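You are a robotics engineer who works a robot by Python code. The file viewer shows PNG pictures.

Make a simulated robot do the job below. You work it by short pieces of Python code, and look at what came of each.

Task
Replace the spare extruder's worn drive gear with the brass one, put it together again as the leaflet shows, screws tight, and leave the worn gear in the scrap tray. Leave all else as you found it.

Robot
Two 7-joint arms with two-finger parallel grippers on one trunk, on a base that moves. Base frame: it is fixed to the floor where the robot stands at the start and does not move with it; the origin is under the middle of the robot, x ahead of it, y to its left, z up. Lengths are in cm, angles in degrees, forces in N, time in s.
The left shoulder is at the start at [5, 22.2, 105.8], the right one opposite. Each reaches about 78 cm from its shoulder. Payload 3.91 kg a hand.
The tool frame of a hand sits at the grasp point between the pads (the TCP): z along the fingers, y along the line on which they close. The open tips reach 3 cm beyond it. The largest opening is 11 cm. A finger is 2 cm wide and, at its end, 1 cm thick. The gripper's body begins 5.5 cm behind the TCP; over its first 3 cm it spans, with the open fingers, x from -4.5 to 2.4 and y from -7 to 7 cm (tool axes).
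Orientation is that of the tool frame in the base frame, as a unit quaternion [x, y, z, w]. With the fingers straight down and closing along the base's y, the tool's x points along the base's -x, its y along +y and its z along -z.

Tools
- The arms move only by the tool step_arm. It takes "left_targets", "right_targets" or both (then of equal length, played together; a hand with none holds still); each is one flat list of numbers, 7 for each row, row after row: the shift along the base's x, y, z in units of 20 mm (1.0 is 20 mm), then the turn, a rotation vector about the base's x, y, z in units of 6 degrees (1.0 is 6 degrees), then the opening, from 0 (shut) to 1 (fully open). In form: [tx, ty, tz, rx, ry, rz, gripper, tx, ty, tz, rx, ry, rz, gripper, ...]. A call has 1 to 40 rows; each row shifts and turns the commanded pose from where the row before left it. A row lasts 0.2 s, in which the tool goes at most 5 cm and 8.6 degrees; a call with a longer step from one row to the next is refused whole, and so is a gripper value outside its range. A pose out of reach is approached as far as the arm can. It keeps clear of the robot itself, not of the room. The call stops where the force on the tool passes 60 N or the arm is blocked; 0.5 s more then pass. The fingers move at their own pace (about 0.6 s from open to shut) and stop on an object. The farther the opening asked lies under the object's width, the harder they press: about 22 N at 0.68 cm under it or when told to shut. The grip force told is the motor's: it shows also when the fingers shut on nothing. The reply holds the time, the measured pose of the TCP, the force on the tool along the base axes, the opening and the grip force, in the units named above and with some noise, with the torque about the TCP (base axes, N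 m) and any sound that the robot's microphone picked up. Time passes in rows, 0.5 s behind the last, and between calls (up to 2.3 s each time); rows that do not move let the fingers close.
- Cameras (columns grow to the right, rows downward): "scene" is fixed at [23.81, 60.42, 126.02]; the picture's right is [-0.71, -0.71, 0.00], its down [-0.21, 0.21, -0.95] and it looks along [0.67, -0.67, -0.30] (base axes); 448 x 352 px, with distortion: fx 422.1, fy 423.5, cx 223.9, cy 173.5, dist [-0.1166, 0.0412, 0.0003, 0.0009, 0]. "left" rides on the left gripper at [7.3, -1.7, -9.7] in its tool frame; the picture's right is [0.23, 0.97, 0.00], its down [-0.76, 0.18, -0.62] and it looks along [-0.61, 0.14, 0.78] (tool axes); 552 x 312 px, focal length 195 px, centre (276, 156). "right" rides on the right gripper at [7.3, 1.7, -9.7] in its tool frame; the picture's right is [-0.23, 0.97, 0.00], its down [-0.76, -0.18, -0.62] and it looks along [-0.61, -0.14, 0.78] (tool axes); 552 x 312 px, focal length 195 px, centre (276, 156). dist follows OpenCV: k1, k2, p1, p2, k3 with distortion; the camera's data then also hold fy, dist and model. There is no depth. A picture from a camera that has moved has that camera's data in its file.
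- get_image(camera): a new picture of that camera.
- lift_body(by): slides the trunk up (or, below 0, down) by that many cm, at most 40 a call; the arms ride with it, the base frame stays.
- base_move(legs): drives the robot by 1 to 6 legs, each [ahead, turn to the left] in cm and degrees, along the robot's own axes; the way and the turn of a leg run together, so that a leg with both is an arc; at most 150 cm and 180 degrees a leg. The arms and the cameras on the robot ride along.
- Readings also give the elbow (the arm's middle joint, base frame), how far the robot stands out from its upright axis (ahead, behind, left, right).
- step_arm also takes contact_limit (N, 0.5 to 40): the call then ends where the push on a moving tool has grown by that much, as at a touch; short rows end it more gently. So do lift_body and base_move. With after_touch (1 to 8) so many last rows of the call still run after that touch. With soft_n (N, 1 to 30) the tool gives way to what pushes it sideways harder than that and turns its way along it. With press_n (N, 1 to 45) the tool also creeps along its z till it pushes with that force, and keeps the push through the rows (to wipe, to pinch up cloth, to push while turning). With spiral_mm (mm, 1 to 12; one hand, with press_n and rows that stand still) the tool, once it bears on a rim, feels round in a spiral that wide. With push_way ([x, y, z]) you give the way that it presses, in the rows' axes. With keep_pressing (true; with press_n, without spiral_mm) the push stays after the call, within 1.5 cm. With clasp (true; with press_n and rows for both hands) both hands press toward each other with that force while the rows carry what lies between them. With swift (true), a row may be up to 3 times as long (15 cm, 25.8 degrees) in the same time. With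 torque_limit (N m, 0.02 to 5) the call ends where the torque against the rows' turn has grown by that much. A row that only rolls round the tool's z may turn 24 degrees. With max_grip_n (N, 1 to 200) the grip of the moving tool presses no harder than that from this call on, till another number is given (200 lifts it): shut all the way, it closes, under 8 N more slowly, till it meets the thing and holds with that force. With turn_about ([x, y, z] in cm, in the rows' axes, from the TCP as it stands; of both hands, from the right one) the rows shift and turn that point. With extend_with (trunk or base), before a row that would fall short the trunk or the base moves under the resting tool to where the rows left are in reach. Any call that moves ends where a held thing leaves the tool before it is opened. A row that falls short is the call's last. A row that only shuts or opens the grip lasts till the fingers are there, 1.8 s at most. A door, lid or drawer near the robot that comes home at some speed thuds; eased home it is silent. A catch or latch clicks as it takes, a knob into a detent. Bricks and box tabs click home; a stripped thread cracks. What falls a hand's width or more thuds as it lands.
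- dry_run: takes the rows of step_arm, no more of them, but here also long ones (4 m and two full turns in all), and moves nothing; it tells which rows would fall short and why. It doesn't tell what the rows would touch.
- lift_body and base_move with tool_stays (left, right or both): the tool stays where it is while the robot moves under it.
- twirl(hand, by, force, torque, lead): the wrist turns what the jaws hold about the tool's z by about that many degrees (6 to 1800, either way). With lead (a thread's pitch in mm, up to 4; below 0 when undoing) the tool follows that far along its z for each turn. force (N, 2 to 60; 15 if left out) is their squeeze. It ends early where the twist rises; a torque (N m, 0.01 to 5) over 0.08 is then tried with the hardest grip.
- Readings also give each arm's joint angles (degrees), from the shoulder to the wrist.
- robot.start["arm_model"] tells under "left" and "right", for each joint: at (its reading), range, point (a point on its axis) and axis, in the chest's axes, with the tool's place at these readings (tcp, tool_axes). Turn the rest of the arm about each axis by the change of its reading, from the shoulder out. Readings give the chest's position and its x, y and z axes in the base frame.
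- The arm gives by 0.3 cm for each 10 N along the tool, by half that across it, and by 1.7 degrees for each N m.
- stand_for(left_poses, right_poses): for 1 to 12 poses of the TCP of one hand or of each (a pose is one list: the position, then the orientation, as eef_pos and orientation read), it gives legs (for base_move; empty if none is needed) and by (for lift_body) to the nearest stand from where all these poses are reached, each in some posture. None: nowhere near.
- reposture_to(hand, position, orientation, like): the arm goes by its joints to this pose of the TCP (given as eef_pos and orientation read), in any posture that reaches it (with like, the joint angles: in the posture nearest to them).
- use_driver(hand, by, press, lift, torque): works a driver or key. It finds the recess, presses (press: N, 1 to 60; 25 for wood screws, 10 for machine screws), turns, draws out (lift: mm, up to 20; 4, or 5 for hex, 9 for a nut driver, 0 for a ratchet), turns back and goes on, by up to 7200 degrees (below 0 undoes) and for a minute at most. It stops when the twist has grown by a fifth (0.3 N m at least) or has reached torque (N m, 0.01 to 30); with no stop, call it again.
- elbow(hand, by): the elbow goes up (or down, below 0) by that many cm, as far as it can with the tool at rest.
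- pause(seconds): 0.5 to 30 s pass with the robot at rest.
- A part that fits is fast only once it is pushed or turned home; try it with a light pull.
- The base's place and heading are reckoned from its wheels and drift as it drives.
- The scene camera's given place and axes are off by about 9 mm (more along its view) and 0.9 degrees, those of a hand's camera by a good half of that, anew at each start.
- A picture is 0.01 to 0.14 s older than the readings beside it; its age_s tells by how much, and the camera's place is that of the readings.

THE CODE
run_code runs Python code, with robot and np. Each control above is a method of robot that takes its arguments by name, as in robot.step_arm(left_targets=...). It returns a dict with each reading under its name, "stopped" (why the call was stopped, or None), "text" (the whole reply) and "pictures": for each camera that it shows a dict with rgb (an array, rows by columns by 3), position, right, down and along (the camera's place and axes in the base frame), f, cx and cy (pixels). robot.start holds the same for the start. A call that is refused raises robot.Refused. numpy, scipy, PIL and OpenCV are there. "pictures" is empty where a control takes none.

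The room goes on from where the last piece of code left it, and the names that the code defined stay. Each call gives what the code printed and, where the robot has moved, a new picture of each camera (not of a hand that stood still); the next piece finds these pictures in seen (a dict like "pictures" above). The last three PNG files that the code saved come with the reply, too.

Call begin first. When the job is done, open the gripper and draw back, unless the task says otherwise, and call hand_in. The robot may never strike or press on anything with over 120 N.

Request:
begin()

```text
The code runs in /workdir/runs/start0.
time_s: 0.0
left_eef_pos: [36.74, 16.62, 109.14]
left_orientation: [0.0, 1.0, -0.001, 0.0]
left_force: [-0.6, -0.2, -0.2]
left_moment: [0.02, 0.0, 0.03]
left_width: 11.0
left_grip_force: 0.1
left_joint angles: [111.8, 41.3, -72.8, 104.0, -64.3, 115.2, -108.8]
left_elbow: [26.9, 40.42, 114.85]
right_eef_pos: [31.72, -12.42, 112.68]
right_orientation: [0.0, 1.0, 0.0, 0.001]
right_force: [-0.3, -0.4, -0.5]
right_moment: [-0.02, 0.0, -0.02]
right_width: 11.0
right_grip_force: 0.1
right_joint angles: [118.2, 34.6, -70.3, 105.5, -54.7, 115.2, -96.7]
right_elbow: [27.32, -37.66, 118.64]
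trunk travel left (down, up): [-30.0, 18.2]
robot x, y, heading: [-0.48, -0.25, 0.1]
stands out: [41.2, 29.3, 47.2, 44.2]
chest position: [-0.07, -0.04, 105.74]
chest axes: [[1.0, 0.0, 0.0], [0.0, 1.0, 0.0], [0.0, 0.0, 1.0]]
at 0 s; pictures: scene, right, left
```

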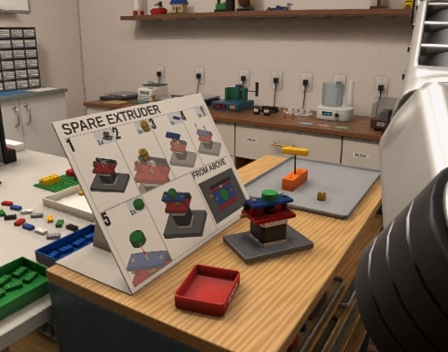

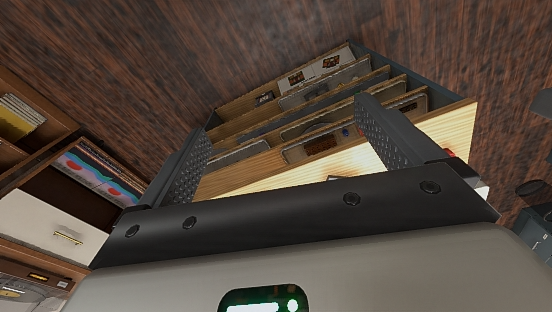

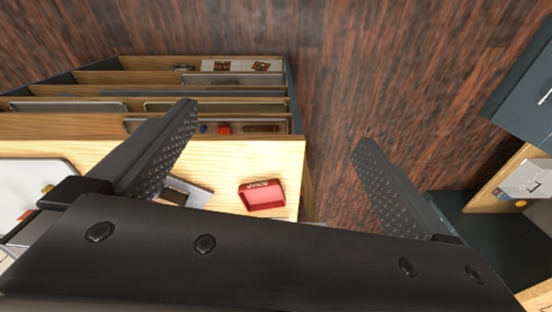

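```python
from PIL import Image
import cv2, json
s=robot.start
print(s.keys())
for k,v in s['pictures'].items():
    print(k,{a:(b if a!='rgb' else b.shape) for a,b in v.items()})
print(s['arm_model'])
def save(name,rgb,scale=1,crop=None):
    im=Image.fromarray(rgb)
    if crop: im=im.crop(crop)
    if scale!=1: im=im.resize((int(im.width*scale),int(im.height*scale)),Image.LANCZOS)
    im.save(name)
save('a.png',s['pictures']['scene']['rgb'],3.5)
save('b.png',s['pictures']['scene']['rgb'],6,(40,85,260,300))
```

```text
dict_keys(['stopped', 'text', 'time_s', 'left_eef_pos', 'left_orientation', 'left_force', 'left_moment', 'left_width', 'left_grip_force', 'left_joint angles', 'left_elbow', 'right_eef_pos', 'right_orientation', 'right_force', 'right_moment', 'right_width', 'right_grip_force', 'right_joint angles', 'right_elbow', 'trunk travel left (down, up)', 'robot x, y, heading', 'stands out', 'chest position', 'chest axes', 'pictures', 'arm_model'])
scene {'position': array([ 23.81,  60.42, 126.02]), 'right': array([-0.7072, -0.707 ,  0.    ]), 'down': array([-0.2129,  0.213 , -0.9536]), 'along': array([ 0.6742, -0.6743, -0.3011]), 'f': 422.1, 'cx': 223.9, 'cy': 173.5, 'fy': 423.5, 'dist': array([-0.1166,  0.0412,  0.0003,  0.0009,  0.    ]), 'model': 'radial', 'age_s': 0.115, 'rgb': (352, 448, 3)}
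right {'position': array([ 24.43, -10.68, 122.47]), 'right': array([ 2.271e-01,  9.738e-01, -6.000e-04]), 'down': array([ 0.761 , -0.1771,  0.6242]), 'along': array([ 0.6078, -0.1421, -0.7812]), 'f': 194.8, 'cx': 276.0, 'cy': 156.0, 'age_s': 0.098, 'rgb': (312, 552, 3)}
left {'position': array([ 29.42,  14.89, 118.99]), 'right': array([-2.277e-01,  9.738e-01,  7.000e-04]), 'down': array([0.7611, 0.1775, 0.6238]), 'along': array([ 0.6073,  0.1425, -0.7816]), 'f': 194.8, 'cx': 276.0, 'cy': 156.0, 'age_s': 0.107, 'rgb': (312, 552, 3)}
{'left': {'at': [111.77, 41.26, -72.81, 104.0, -64.27, 115.16, -108.83], 'range': [[-66.0, 170.0], [-23.0, 147.0], [-147.0, 147.0], [2.0, 144.0], [-164.0, 164.0], [-115.0, 115.0], [-172.0, 172.0]], 'point': [[5.0, 15.78, 0.0], [5.0, 22.22, 0.0], [11.23, 28.11, 2.49], [26.73, 40.42, 9.31], [31.01, 33.46, 14.02], [36.73, 16.69, 22.36], [36.74, 16.68, 16.86]], 'axis': [[0.0, -1.0, 0.0], [-0.3709, 0.0, 0.9287], [-0.6981, -0.6595, -0.2788], [0.5354, -0.2222, -0.8148], [-0.2925, 0.8563, -0.4257], [0.9462, 0.3236, 0.0007], [-0.0009, 0.0004, 1.0]], 'slides': [False, False, False, False, False, False, False], 'tcp': [36.75, 16.68, 3.36], 'tool_axes': [[-1.0, -0.0008, -0.0009], [-0.0008, 1.0, -0.0004], [0.0009, -0.0004, -1.0]]}, 'right': {'at': [118.23, 34.59, -70.32, 105.53, -54.75, 115.16, -96.72], 'range': [[-66.0, 170.0], [-23.0, 147.0], [-147.0, 147.0], [2.0, 144.0], [-164.0, 164.0], [-115.0, 115.0], [-172.0, 172.0]], 'point': [[5.0, -15.78, 0.0], [5.0, -22.22, 0.0], [11.48, -27.29, 3.48], [27.21, -37.57, 12.69], [29.75, -29.96, 17.65], [31.83, -12.36, 25.98], [31.83, -12.36, 20.48]], 'axis': [[0.0, -1.0, 0.0], [0.473, 0.0, -0.8811], [0.7253, -0.5677, 0.3894], [-0.6138, -0.2773, 0.7392], [0.1061, 0.8988, 0.4252], [-0.9931, 0.1171, 0.0001], [-0.0001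, 0.0001, -1.0]], 'slides': [False, False, False, False, False, False, False], 'tcp': [31.83, -12.36, 6.98], 'tool_axes': [[-1.0, 0.0, 0.0001], [0.0, 1.0, 0.0001], [-0.0001, 0.0001, -1.0]]}}
at 0 s; pictures: a.png, b.png
```

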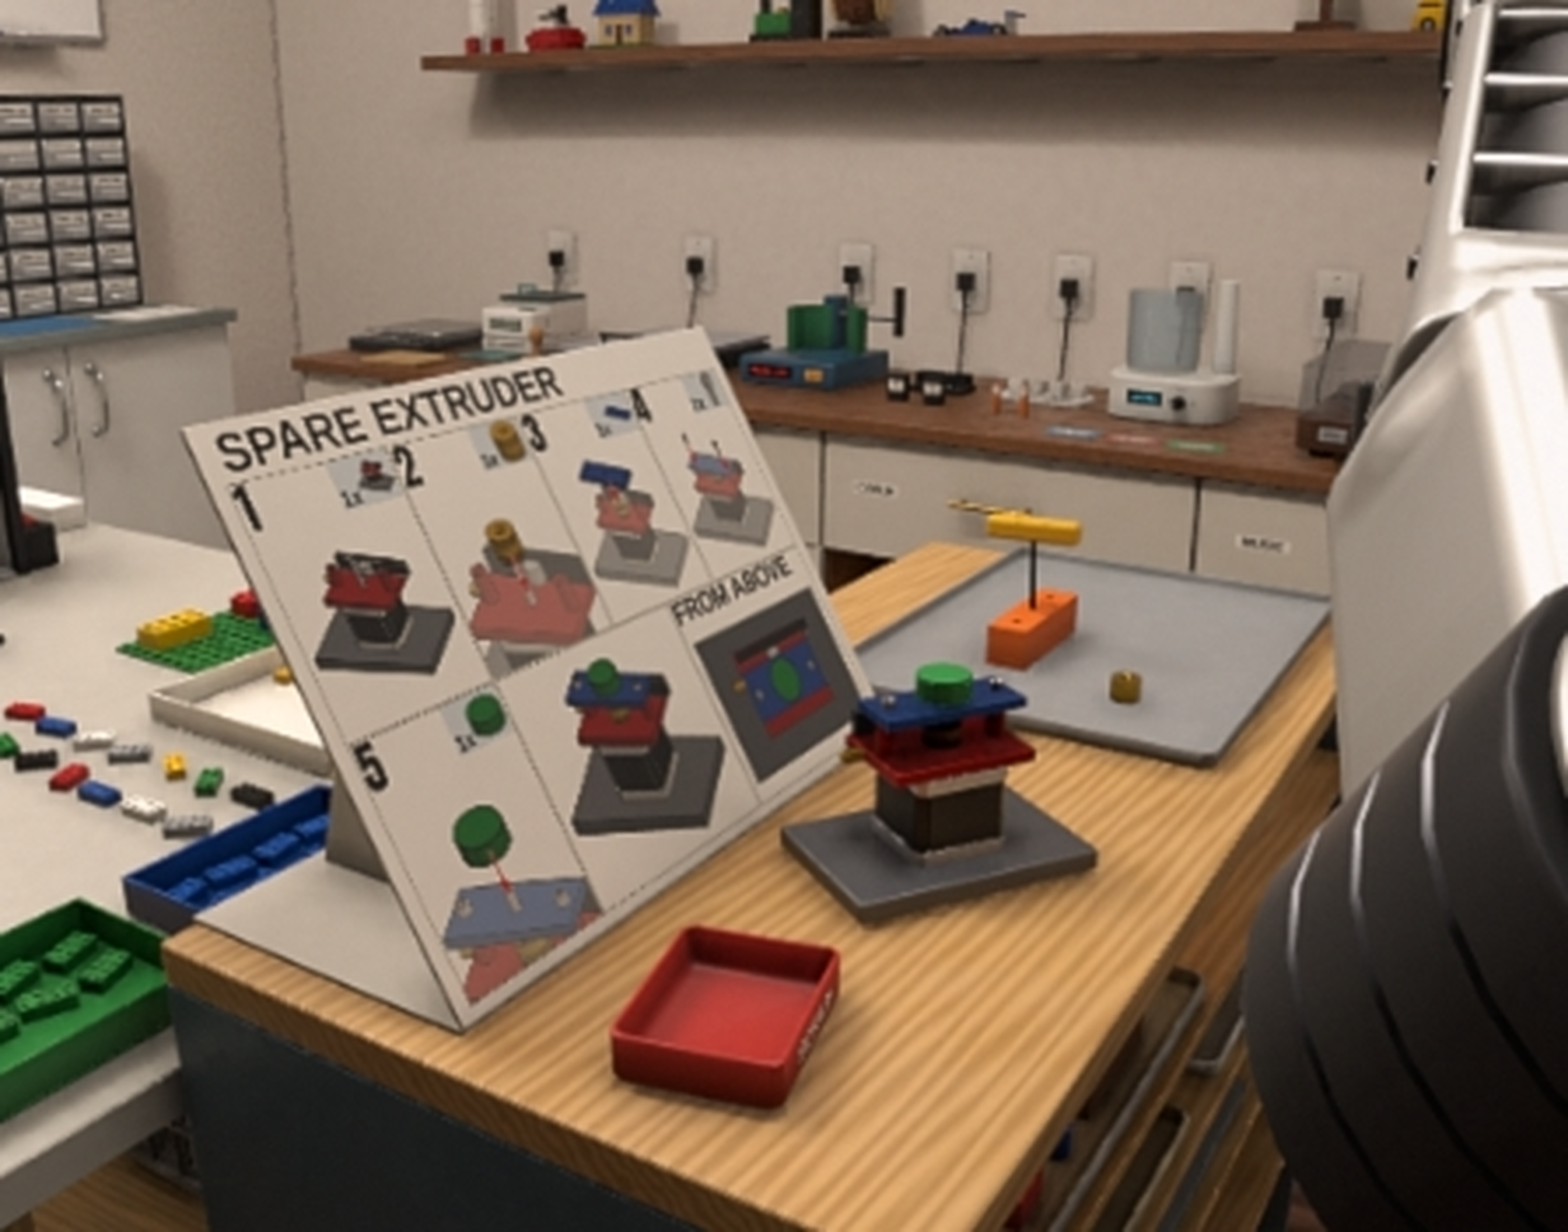

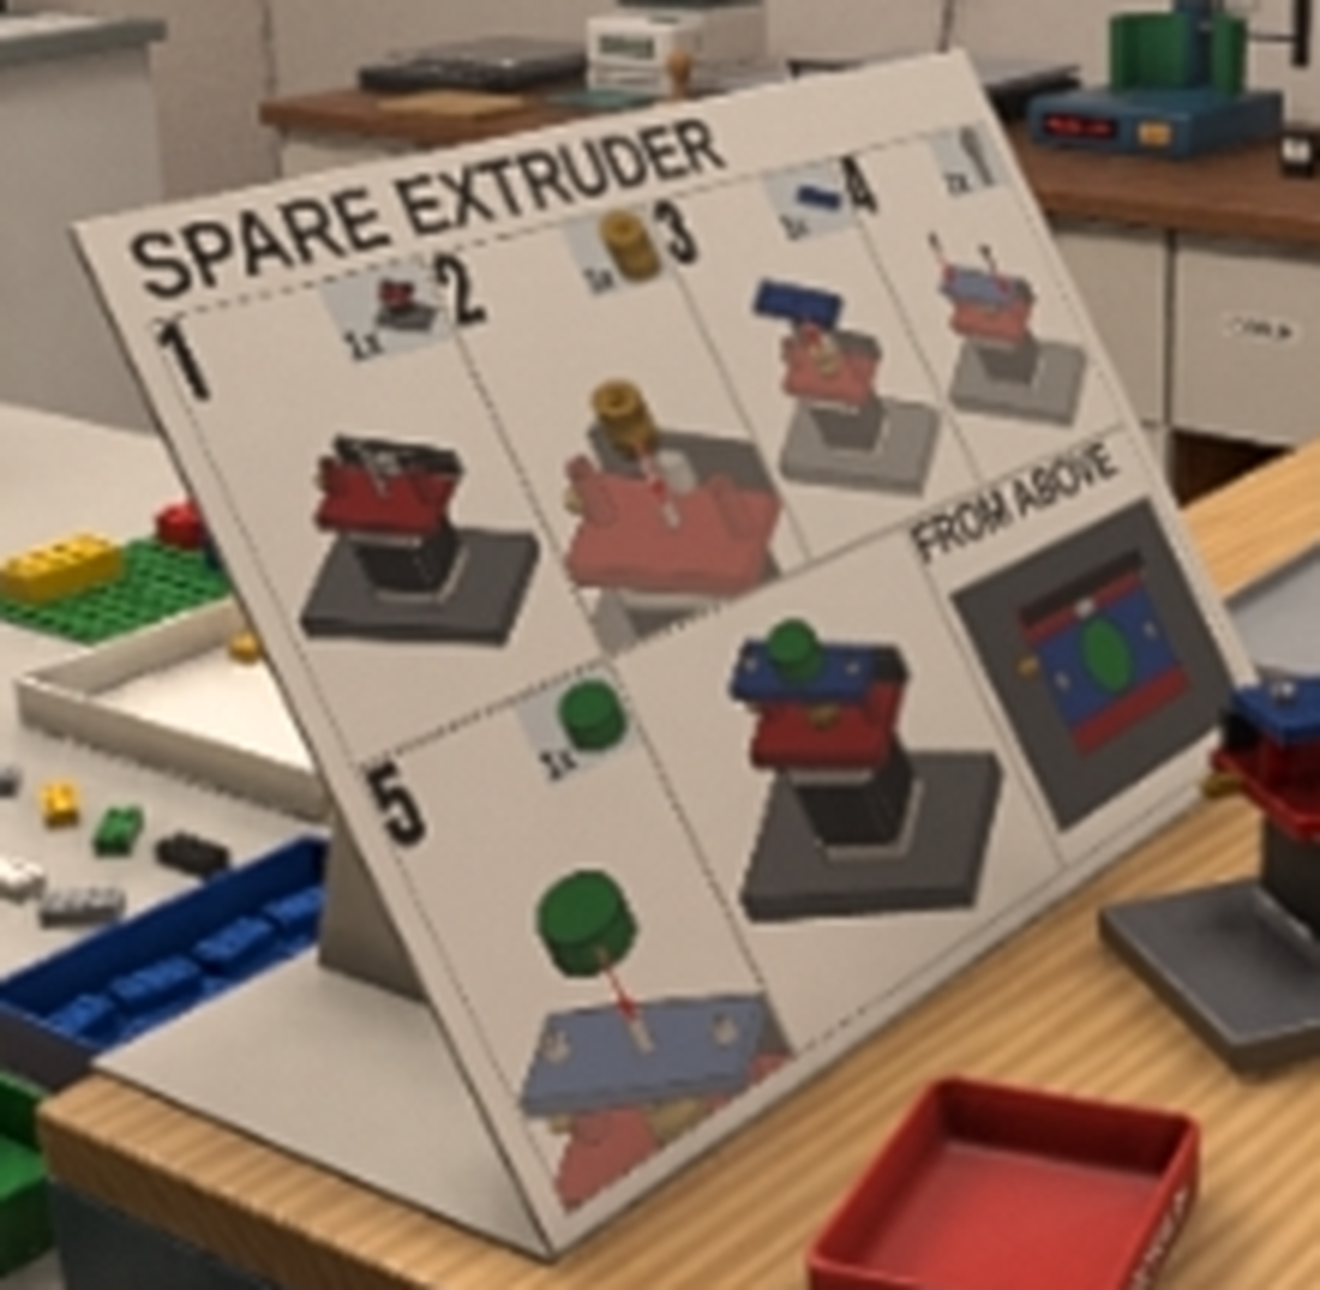

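```python
from scipy.spatial.transform import Rotation as Rot
def ray(p,u,v):
    if 'dist' in p and p['dist'] is not None:
        K=np.array([[p['f'],0,p['cx']],[0,p.get('fy',p['f']),p['cy']],[0,0,1]])
        x,y=cv2.undistortPoints(np.array([[[u,v]]],float),K,np.array(p['dist']))[0,0]
    else:
        x=(u-p['cx'])/p['f'];y=(v-p['cy'])/p['f']
    d=x*np.array(p['right'])+y*np.array(p['down'])+np.array(p['along'])
    return np.array(p['position'],float),d/np.linalg.norm(d)
def proj(p,X):
    X=np.array(X,float)-p['position']
    c=np.array([X@p['right'],X@p['down'],X@p['along']])
    x,y=c[0]/c[2],c[1]/c[2]
    if 'dist' in p:
        k1,k2,p1,p2,k3=p['dist'];r2=x*x+y*y
        g=1+k1*r2+k2*r2*r2
        x,y=x*g+2*p1*x*y+p2*(r2+2*x*x),y*g+p1*(r2+2*y*y)+2*p2*x*y
    return np.array([p['f']*x+p['cx'],p.get('fy',p['f'])*y+p['cy']])
def tri(obs):
    A=np.zeros((3,3));b=np.zeros(3);R=[]
    for p,u,v in obs:
        o,d=ray(p,u,v);M=np.eye(3)-np.outer(d,d);A+=M;b+=M@o;R.append((o,M))
    X=np.linalg.solve(A,b)
    return X,[round(float(np.linalg.norm(M@(X-o))),2) for o,M in R]
def onz(p,u,v,z):
    o,d=ray(p,u,v);return o+d*(z-o[2])/d[2]
P0=s['pictures']
save('a.png',P0['left']['rgb'],5,(140,120,340,240))
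save('b.png',P0['right']['rgb'],5,(300,80,500,200))
np.set_printoptions(precision=2,suppress=True)
print(tri([(P0['left'],304.5,140.5),(P0['right'],477,97)]))
```

```text
(array([49.89, 26.16, 83.95]), [1.0, 1.0])
at 0 s; pictures: a.png, b.png
```

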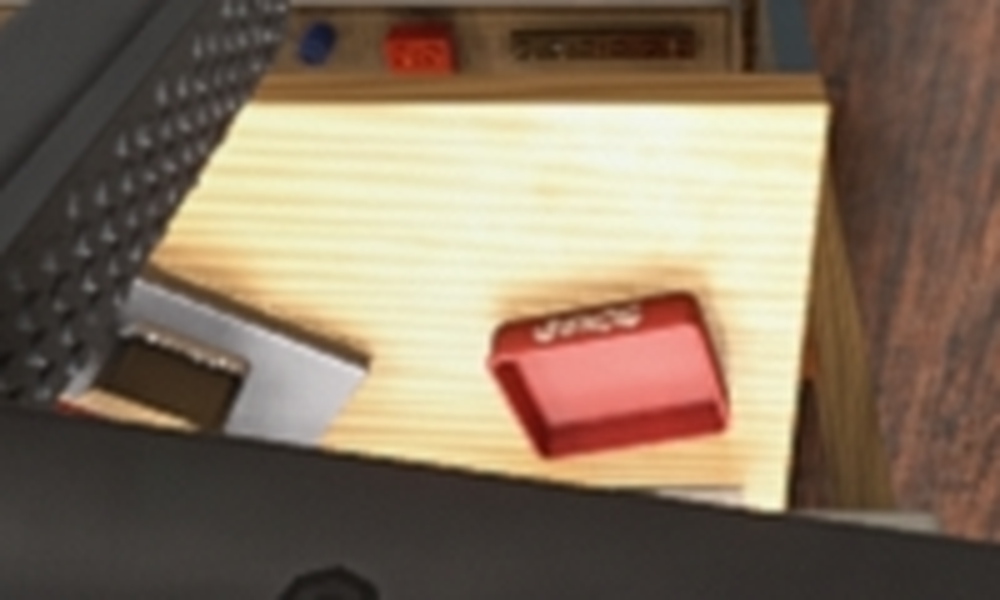

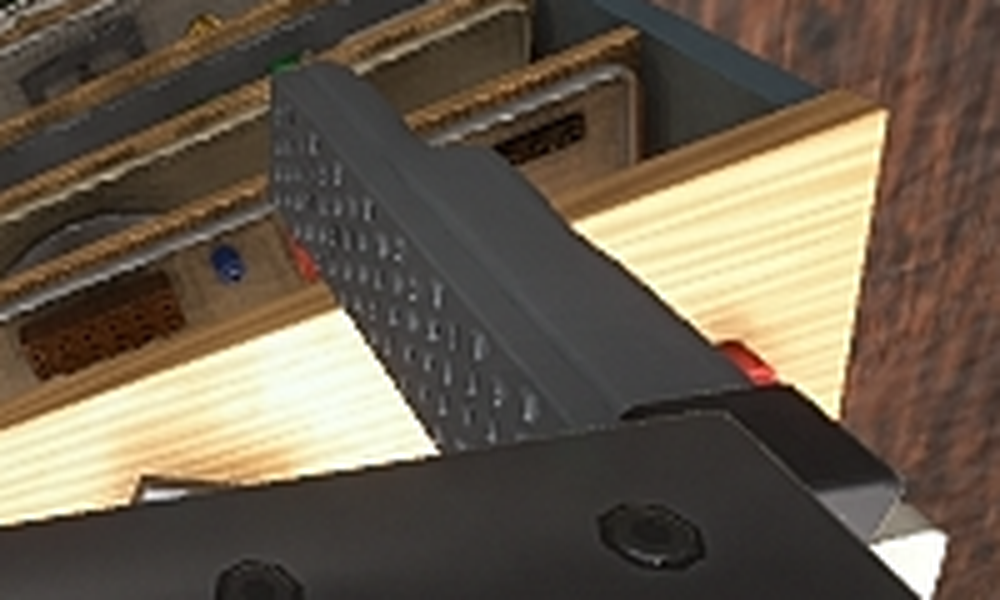

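```python
L,Rr,S=P0['left'],P0['right'],P0['scene']
print(tri([(L,305.6,140.4),(Rr,477,102.4)]))
# tray rim corner far-left
print(tri([(L,140+725/5,120+425/5),(S,613/3.5,1030/3.5)]))
print(tri([(L,140+545/5,120+457/5),(S,690/3.5,928/3.5)]))
print(tri([(L,140+490/5,120+360/5),(S,838/3.5,952/3.5)]))
print(tri([(L,140+368/5,120+370/5),(S,862/3.5,905/3.5)]))
for z in (82,84):
  print(z)
  for n,(u,v) in dict(basec1=(862,922),basec2=(1097,868),basec3=(782,845),brass=(1125,700),holder=(1015,668),leafl=(462,1030),tabc=(165,945),mat1=(1215,765),mat2=(1035,548),mat3=(1335,600)).items():
    print(n,onz(S,u/3.5,v/3.5,z))
```

```text
(array([50.68, 26.59, 83.66]), [0.42, 0.42])
(array([68.36, 26.28, 88.62]), [0.38, 0.38])
(array([72.87, 17.82, 88.61]), [0.26, 0.26])
(array([66.11, 14.21, 88.54]), [0.31, 0.31])
(array([69.79,  8.35, 87.3 ]), [0.37, 0.37])
82
basec1 [75.37  2.28 82.  ]
basec2 [ 69.24 -13.32  82.  ]
basec3 [85.87 -1.49 82.  ]
brass [ 84.32 -40.17  82.  ]
holder [ 95.53 -40.04  82.  ]
leafl [82.46 25.62 82.  ]
tabc [101.8   33.52  82.  ]
mat1 [ 72.09 -33.37  82.  ]
mat2 [117.94 -74.15  82.  ]
mat3 [ 84.32 -79.7   82.  ]
84
basec1 [73.03  4.93 84.  ]
basec2 [67.17 -9.97 84.  ]
basec3 [83.05  1.32 84.  ]
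brass [ 81.57 -35.6   84.  ]
holder [ 92.27 -35.47  84.  ]
leafl [79.79 27.2  84.  ]
tabc [98.26 34.74 84.  ]
mat1 [ 69.9 -29.1  84. ]
mat2 [113.66 -68.03  84.  ]
mat3 [ 81.58 -73.33  84.  ]
at 0 s; pictures: none, as the robot has not moved
```

```python
last=dict(robot.start)
def upd(r):
    global last
    for k,v in r.items():
        if k not in('pictures',): last[k]=v
    return r
def brief(r,h=None):
    out=[]
    for hh in ([h] if h else ['left','right']):
        if hh+'_eef_pos' in r:
            out.append(f"{hh}: p={r[hh+'_eef_pos']} q={r[hh+'_orientation']} F={r.get(hh+'_force')} M={r.get(hh+'_moment')} w={r.get(hh+'_width')} g={r.get(hh+'_grip_force')} J={r.get(hh+'_joint angles')}")
    print('\n'.join(out), '| t',r.get('time_s'),'| stopped:',r.get('stopped'))
r=upd(robot.lift_body(by=12))
print(r['text'])
D=[0,1,0,0]
print(robot.stand_for(left_poses=[[70,0,100]+D,[66,20,92]+D],right_poses=[[72,0,112]+D,[85,-28,104]+D,[78,-28,88]+D]))
```

```text
time_s: 2.0
left_eef_pos: [36.76, 16.6, 121.13]
left_orientation: [-0.001, 1.0, -0.001, 0.0]
left_force: [-1.0, -0.2, 0.4]
left_moment: [0.0, 0.0, -0.01]
left_width: 11.0
left_grip_force: 0.0
left_joint angles: [111.8, 41.4, -73.0, 104.1, -64.3, 115.0, -108.9]
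left_elbow: [26.86, 40.32, 127.19]
right_eef_pos: [31.95, -12.31, 124.68]
right_orientation: [0.0, 1.0, 0.0, 0.0]
right_force: [-0.1, 0.0, -0.3]
right_moment: [0.0, 0.03, -0.01]
right_width: 11.0
right_grip_force: 0.1
right_joint angles: [118.1, 34.7, -70.4, 105.7, -54.8, 115.1, -96.7]
right_elbow: [26.93, -37.4, 130.7]
trunk travel left (down, up): [-42.0, 6.2]
robot x, y, heading: [-0.48, -0.25, 0.1]
stands out: [41.3, 29.3, 47.2, 44.2]
chest position: [-0.04, -0.02, 117.85]
chest axes: [[1.0, 0.0, -0.0002], [0.0, 1.0, 0.0], [0.0002, 0.0, 1.0]]
{'stopped': None, 'text': 'legs: [[0.0, -18.4], [23.72, 0.0], [0.0, 33.4]]\nby: 0.0', 'legs': [[0.0, -18.4], [23.72, 0.0], [0.0, 33.4]], 'by': 0.0, 'pictures': {}}
at 2 s; pictures: scene, right, left
```

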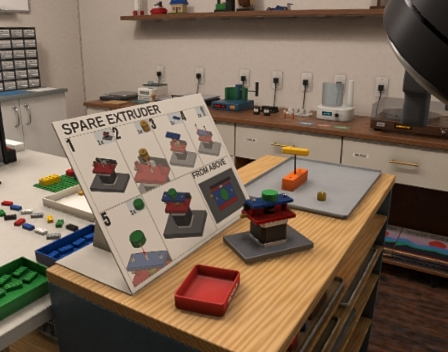

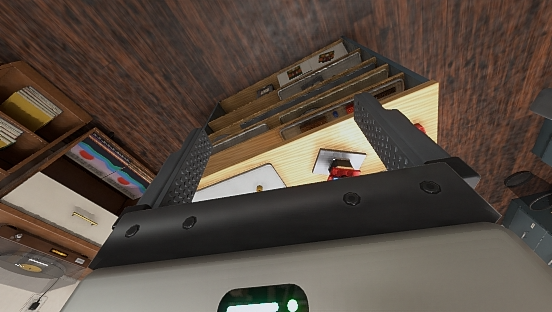

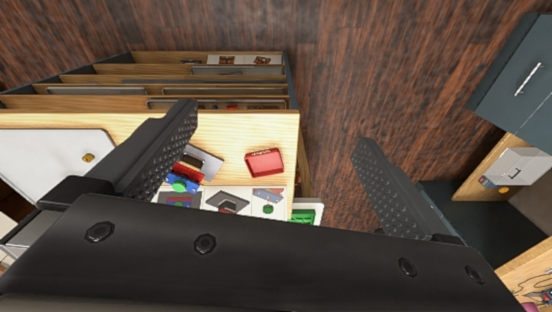

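```python
r=upd(robot.base_move(legs=[[0,-20],[23.0,0],[0,35]],contact_limit=15))
print(r['text'])
```

```text
time_s: 15.2
left_eef_pos: [51.82, 18.62, 121.11]
left_orientation: [-0.141, 0.99, 0.0, 0.0]
left_force: [1.0, 0.8, 0.4]
left_moment: [-0.02, 0.02, 0.01]
left_width: 11.0
left_grip_force: 0.1
left_joint angles: [111.9, 41.3, -72.9, 104.0, -64.2, 115.1, -108.9]
left_elbow: [35.45, 38.57, 127.21]
right_eef_pos: [55.19, -10.44, 124.78]
right_orientation: [-0.141, 0.99, 0.0, -0.001]
right_force: [0.1, -1.0, 0.1]
right_moment: [0.04, 0.02, 0.02]
right_width: 11.0
right_grip_force: 0.0
right_joint angles: [118.2, 34.6, -70.4, 105.6, -54.8, 115.1, -96.8]
right_elbow: [57.64, -36.06, 130.87]
trunk travel left (down, up): [-42.0, 6.2]
robot x, y, heading: [20.95, -7.3, 16.1]
stands out: [41.2, 29.3, 47.2, 44.2]
chest position: [21.23, -7.62, 117.85]
chest axes: [[0.9603, 0.2789, 0.0], [-0.2789, 0.9603, -0.0001], [0.0, 0.0001, 1.0]]
at 15 s; pictures: scene, right, left
```

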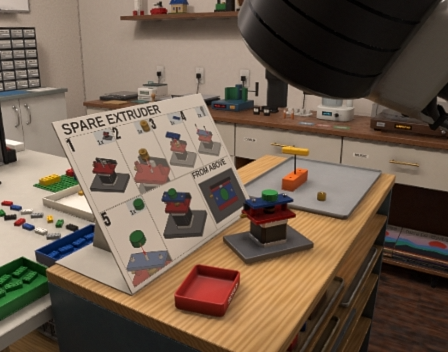

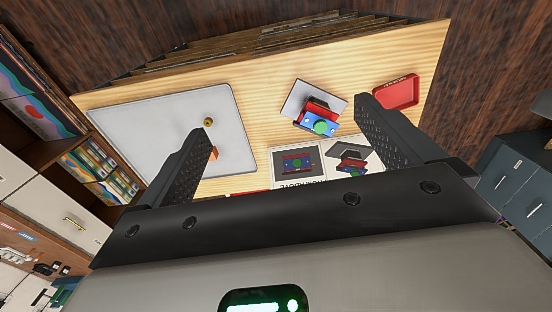

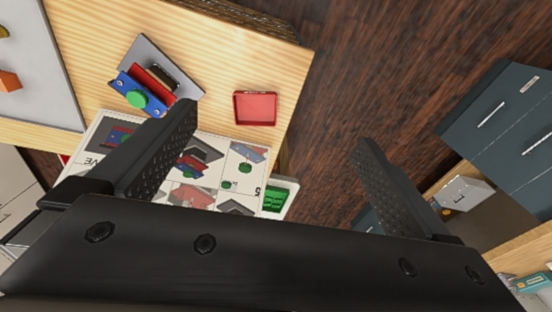

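```python
P1=dict(seen)
save('a.png',P1['right']['rgb'],5,(180,60,420,200))
save('b.png',P1['left']['rgb'],4,(0,0,320,220))
def ori(yaw=0,pitch=0,roll=0):
    # yaw about base z; pitch: fingers tilt ahead; roll about tool z
    return Rot.from_euler('z',yaw,degrees=True)*Rot.from_euler('y',-pitch,degrees=True)*Rot.from_quat([0,1,0,0])*Rot.from_euler('z',roll,degrees=True)
G={'left':1.0,'right':1.0}
def pose(h): return np.array(last[h+'_eef_pos'],float),Rot.from_quat(last[h+'_orientation'])
def mkrows(h,p=None,R=None,g=None,step=2.5,rstep=6,n=None,d=None):
    p0,R0=pose(h)
    dp=np.zeros(3) if p is None else np.array(p,float)-p0
    if d is not None: dp=np.array(d,float)
    rv=np.zeros(3) if R is None else (R*R0.inv()).as_rotvec(degrees=True)
    if n is None: n=int(max(1,np.ceil(np.linalg.norm(dp)/step),np.ceil(np.linalg.norm(rv)/rstep)))
    gg=G[h] if g is None else g
    return [list(dp/n/2)+list(rv/n/6)+[gg] for _ in range(n)]
def send(h,rows,**kw):
    r=None
    for i in range(0,len(rows),40):
        ch=rows[i:i+40]
        r=upd(robot.step_arm(**{h+'_targets':[float(x) for row in ch for x in row]},**kw))
        G[h]=ch[-1][6]
        if r['stopped']: break
    return r
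def move(h,p=None,R=None,g=None,step=2.5,rstep=6,n=None,d=None,hold=0,quiet=False,**kw):
    rows=mkrows(h,p,R,g,step,rstep,n,d)
    rows+=[[0]*6+[rows[-1][6]]]*hold
    r=send(h,rows,**kw)
    if not quiet: brief(r,h)
    return r
def dry(h,p=None,R=None):
    rows=mkrows(h,p,R,step=5,rstep=8)
    print(robot.dry_run(**{h+'_targets':[float(x) for row in rows for x in row]})['text'])
def pic(c):
    r=robot.get_image(camera=c)
    return r['pictures'][c]
print(tri([(P1['right'],320.5,126.5),(P1['left'],136,98.5),(P1['scene'],269.5,193)]))
print(tri([(P1['right'],449.5,19),(P1['left'],314,51)]))
```

```text
(array([69.74,  0.18, 97.59]), [1.11, 0.59, 1.64])
(array([48.77, 26.21, 83.6 ]), [0.1, 0.1])
at 15 s; pictures: a.png, b.png
```

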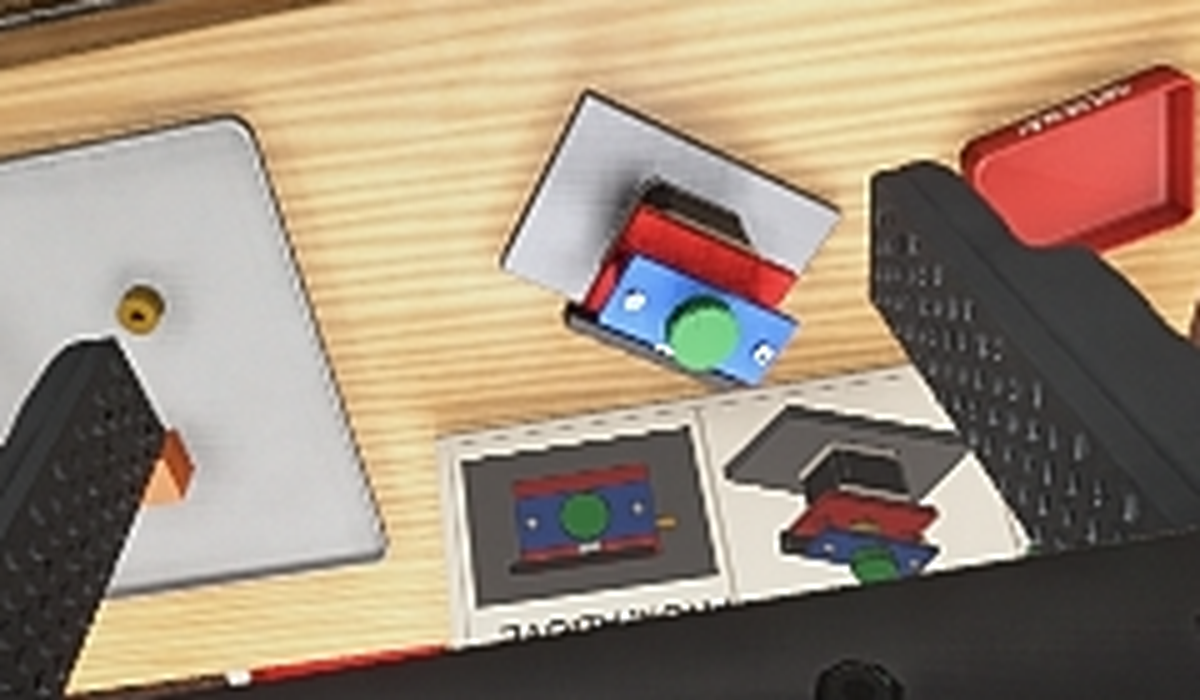

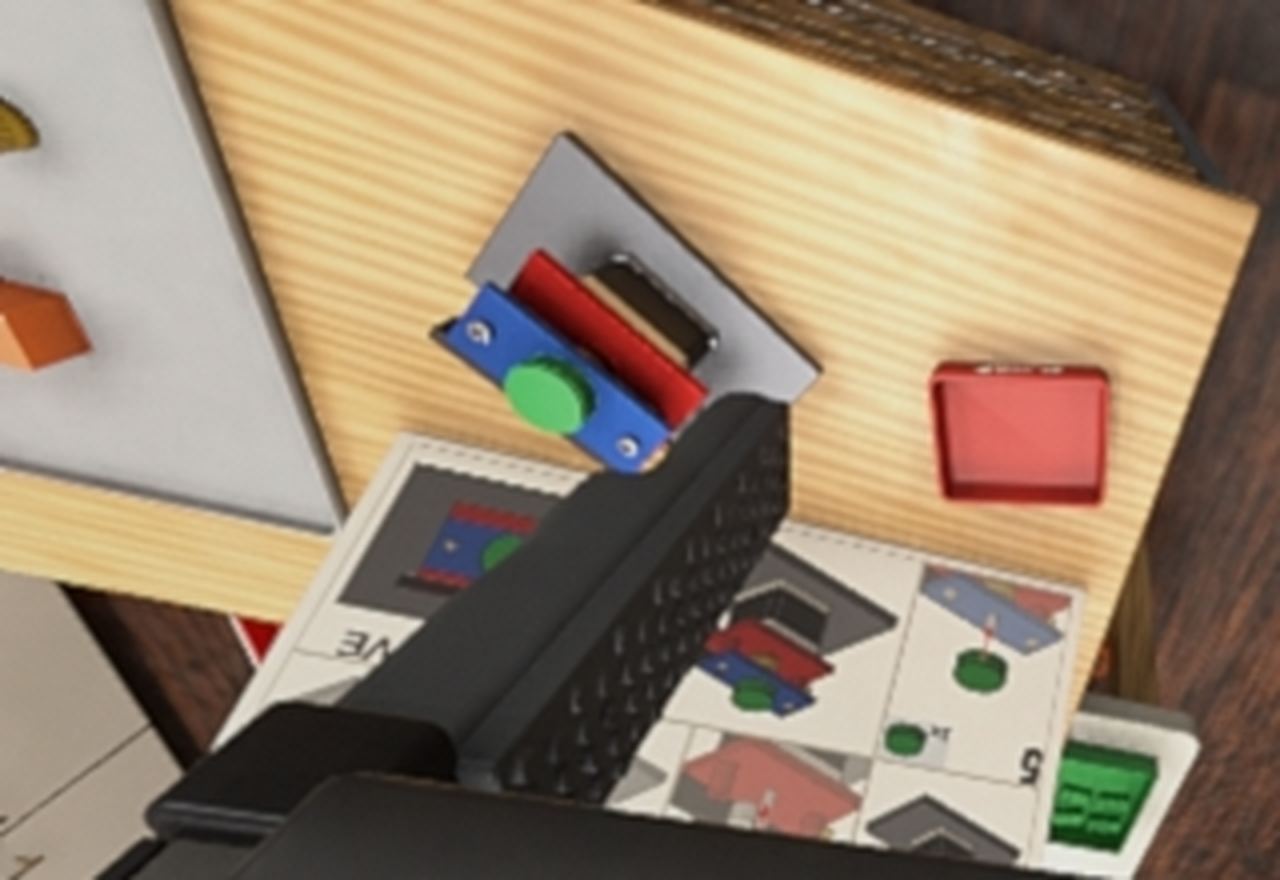

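```python
Rr,L=P1['right'],P1['left']
def rr(u,v): return (Rr,180+u/5,60+v/5)
def ll(u,v): return (L,u/4,v/4)
for n,a,b in [('knob',(703,336),(545,397)),('sR',(635,300),(479,332)),('sL',(765,354),(627,446)),('b1',(585,92),(567,132)),('b2',(840,210),(822,372)),('b3',(501,263),(468,275)),('leafR',(437,438),(400,433)),('mat',(385,552),(340,530))]:
    print(n,tri([rr(*a),ll(*b)]))
S=P1['scene']
for z in (83.6,):
    print(onz(L,1083/4,590/4,z), onz(S,462/3.5,1030/3.5,z), onz(Rr,*rr(140,310)[1:],z+1))
```

```text
knob (array([69.05, -0.13, 97.55]), [0.3, 0.3])
sR (array([67.82, -3.22, 96.83]), [0.28, 0.28])
sL (array([70.35,  3.12, 96.7 ]), [0.33, 0.33])
b1 (array([62.  , -5.29, 86.99]), [0.11, 0.11])
b2 (array([67.55,  8.72, 86.49]), [0.3, 0.3])
b3 (array([70.85, -8.68, 87.8 ]), [0.32, 0.32])
leafR (array([ 82.46, -11.69,  87.86]), [0.45, 0.45])
mat (array([ 91.64, -14.83,  88.15]), [0.47, 0.47])
[76.08 30.32 83.6 ] [80.33 26.88 83.6 ] [ 76.09 -29.13  84.6 ]
at 15 s; pictures: none, as the robot has not moved
```

```python
dry('right',[68,-2,114],ori(24,35))
r=move('right',[68,-2,114],ori(24,35),hold=1)
p=pic('right');V=[p]
save('a.png',p['rgb'][::-1,::-1].copy(),4,(100,110,450,312))
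```

```text
every row is in reach
right: p=[68.12, -2.04, 113.9] q=[-0.198, 0.932, 0.063, 0.296] F=[0.7, -0.6, 0.0] M=[-0.03, 0.01, -0.05] w=11.0 g=0.1 J=[108.9, 33.9, -88.1, 113.9, -104.4, 84.5, -106.5] | t 17.4 | stopped: None
at 17 s; pictures: scene, right, a.png
```

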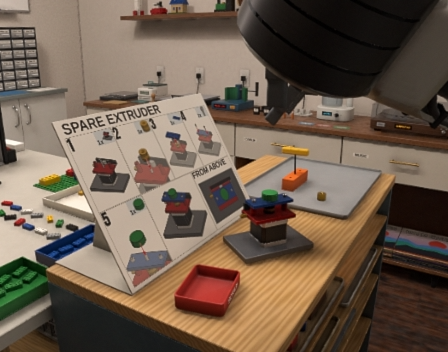

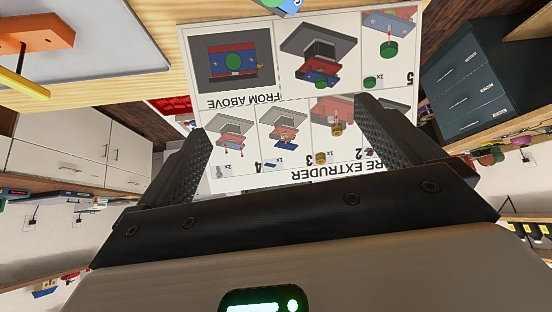

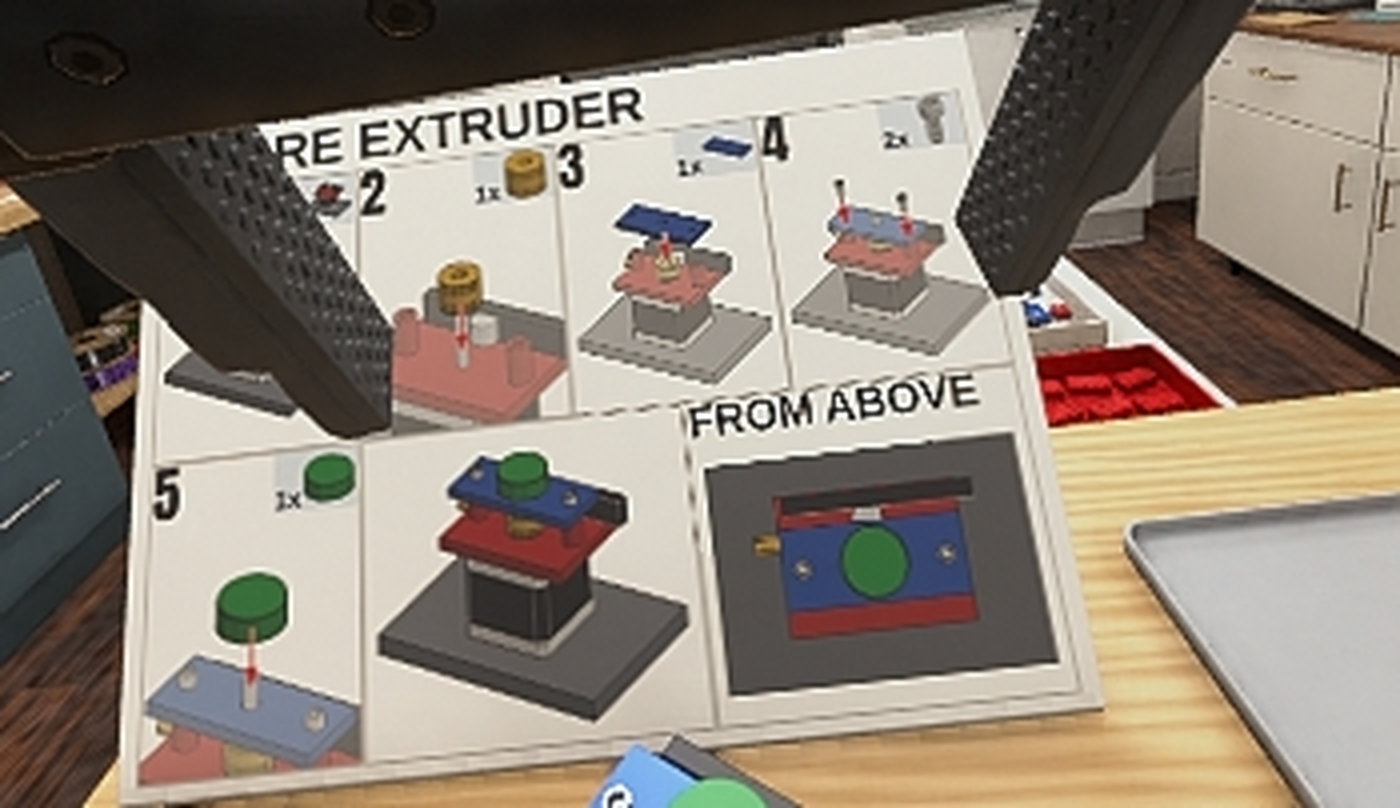

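```python
r=move('right',[77,7,109],ori(26,35),hold=1)
p=pic('right');V.append(p)
save('a.png',p['rgb'][::-1,::-1].copy(),5,(130,110,400,312))
r=move('right',[79,-1,107],ori(26,30),hold=1)
p=pic('right');V.append(p)
save('b.png',p['rgb'][::-1,::-1].copy(),5,(130,110,400,312))
```

```text
right: p=[77.17, 6.87, 108.84] q=[-0.213, 0.93, 0.065, 0.291] F=[0.8, -0.3, 0.1] M=[-0.02, 0.03, -0.01] w=11.0 g=0.1 J=[100.4, 16.9, -92.3, 83.0, -110.0, 73.5, -119.6] | t 19.1 | stopped: None
right: p=[78.77, -0.97, 106.82] q=[-0.219, 0.941, 0.059, 0.253] F=[-1.1, 0.0, 0.3] M=[0.01, 0.05, -0.04] w=11.0 g=0.1 J=[98.7, 29.5, -92.2, 89.1, -105.9, 72.9, -127.3] | t 20.3 | stopped: None
at 20 s; pictures: scene, right, a.png, b.png
```

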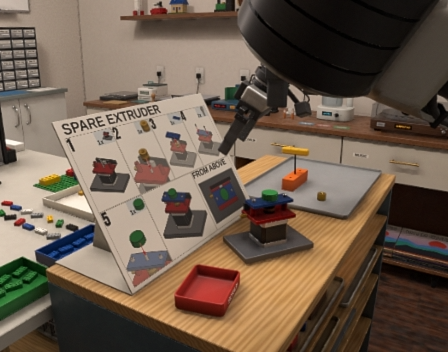

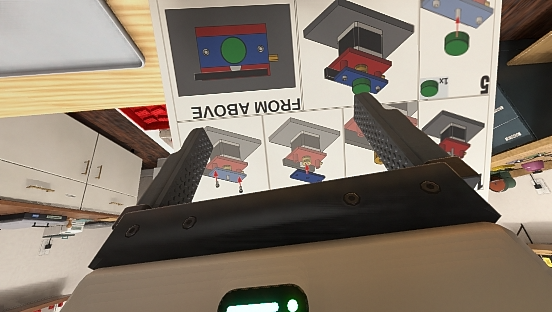

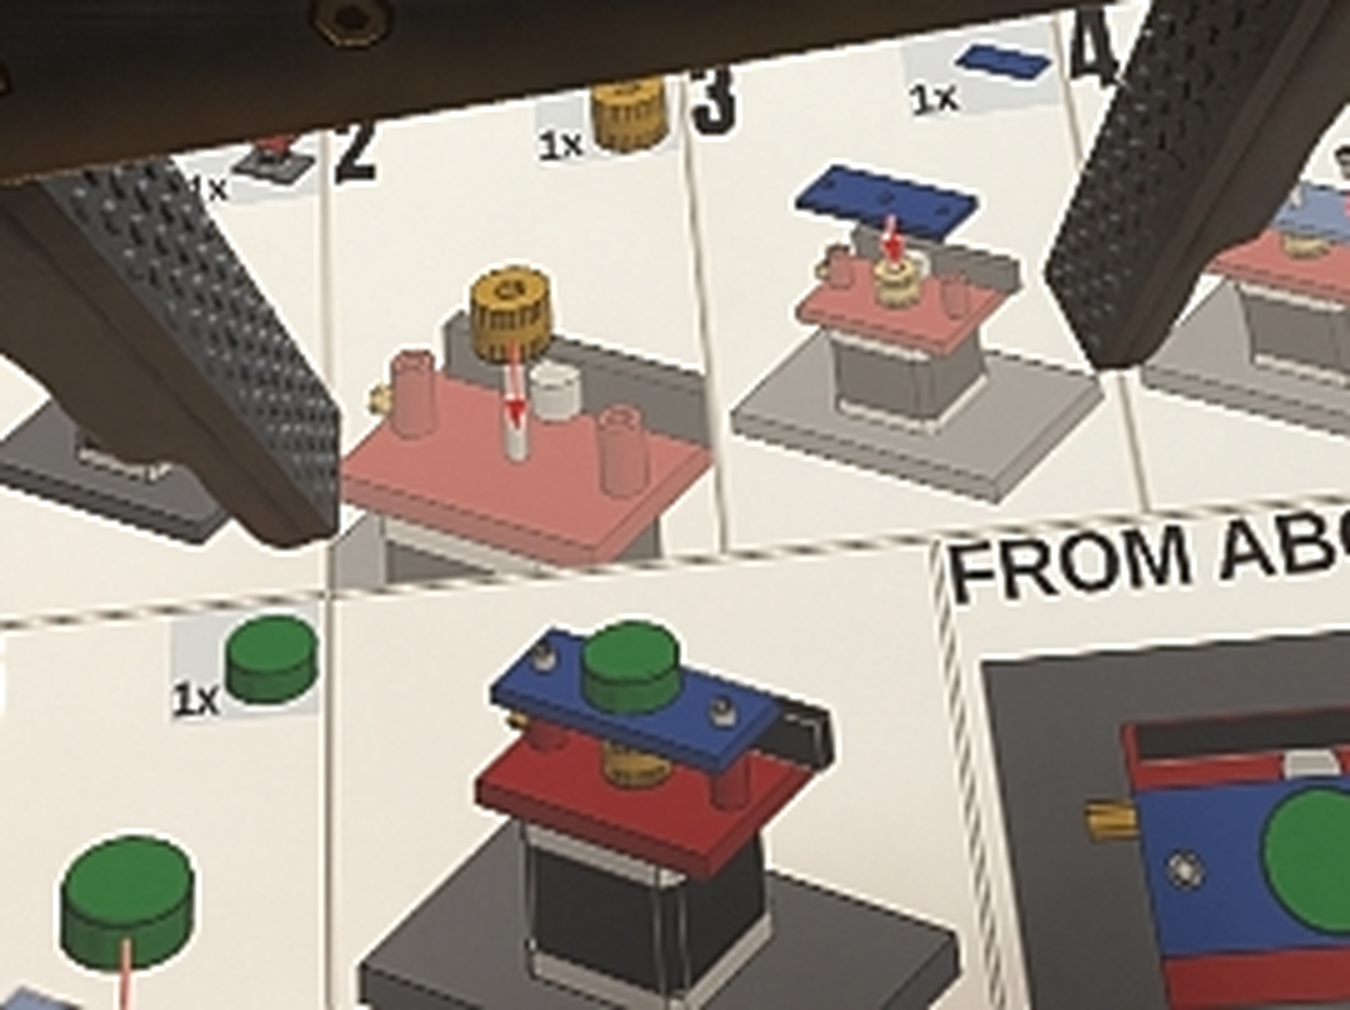

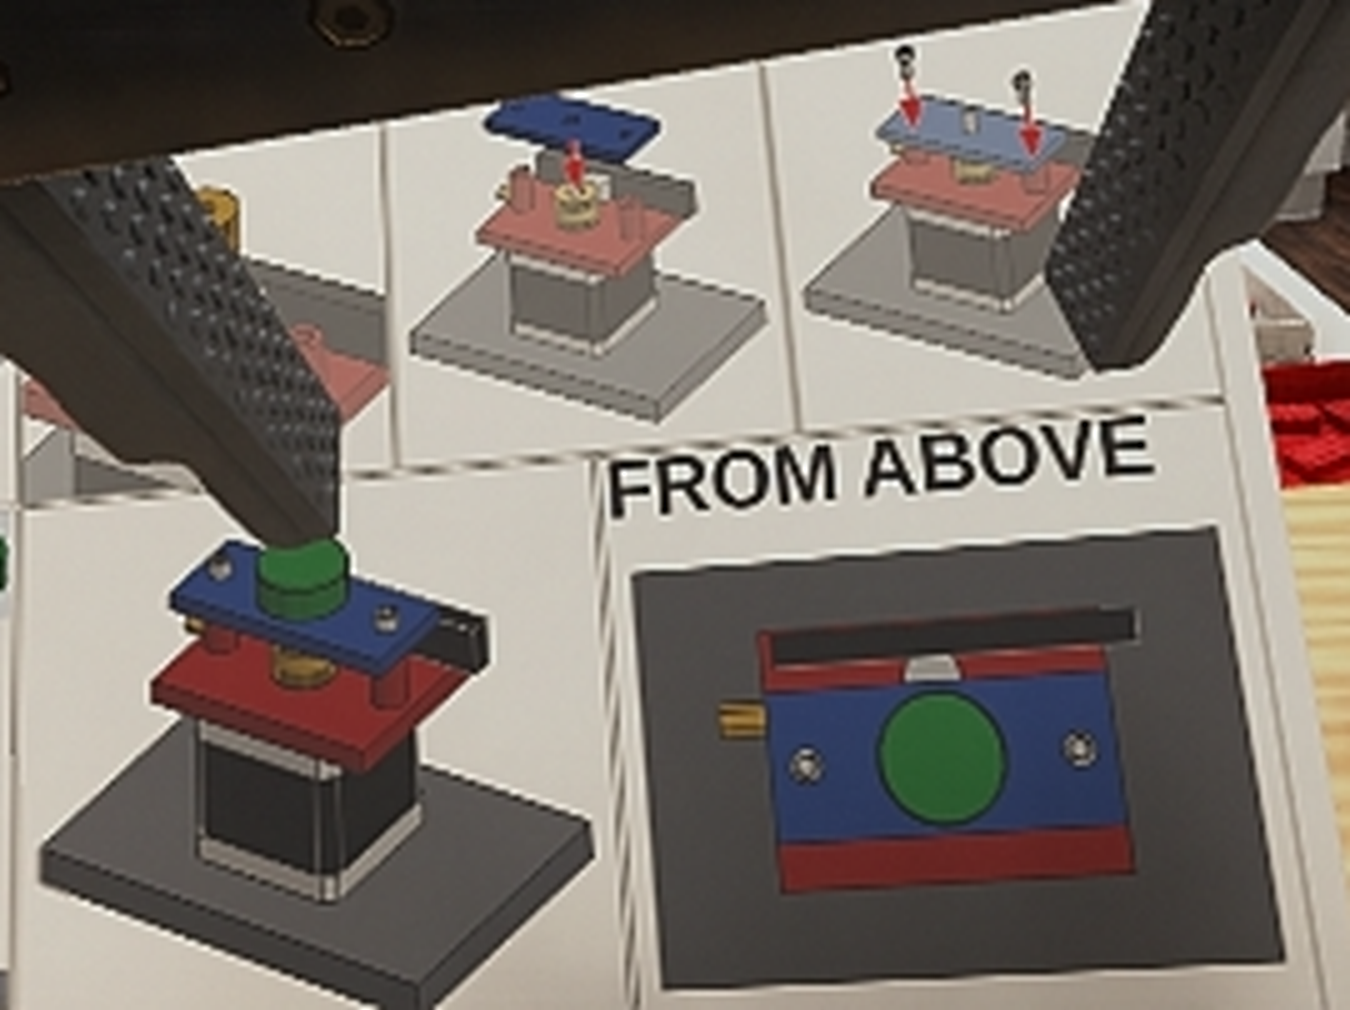

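```python
r=move('right',[72,-1,108],ori(0,10))
r=move('right',[73,-1,103],ori(-22,0),hold=2)
for i in range(4):
    r=robot.get_image(camera='right')
    p=r['pictures']['right']
    print(r.keys() if i==0 else '', p['position'],p['along']*100,r.get('right_eef_pos'),r.get('time_s'))
V.append(p)
save('a.png',p['rgb'][::-1,::-1].copy(),5,(150,110,420,312))
```

```text
right: p=[72.01, -1.03, 108.43] q=[0.0, 0.996, -0.001, 0.088] F=[0.2, -0.2, 0.5] M=[0.0, 0.0, -0.02] w=11.0 g=0.0 J=[101.9, 21.9, -89.6, 84.3, -89.5, 94.0, -101.6] | t 22.0 | stopped: None
right: p=[72.88, -0.92, 102.87] q=[0.192, 0.981, 0.003, -0.002] F=[0.1, -0.4, 0.7] M=[0.0, 0.01, -0.01] w=11.0 g=0.0 J=[95.0, 20.3, -90.2, 75.6, -85.6, 92.5, -86.2] | t 23.5 | stopped: None
dict_keys(['stopped', 'text', 'taken', 'pictures']) [ 66.74   3.23 112.6 ] [ 50.5  -35.69 -78.59] None None
 [ 66.74   3.23 112.6 ] [ 50.5  -35.69 -78.59] None None
 [ 66.74   3.23 112.6 ] [ 50.5  -35.69 -78.59] None None
 [ 66.74   3.23 112.6 ] [ 50.5  -35.69 -78.59] None None
at 24 s; pictures: scene, right, a.png
```

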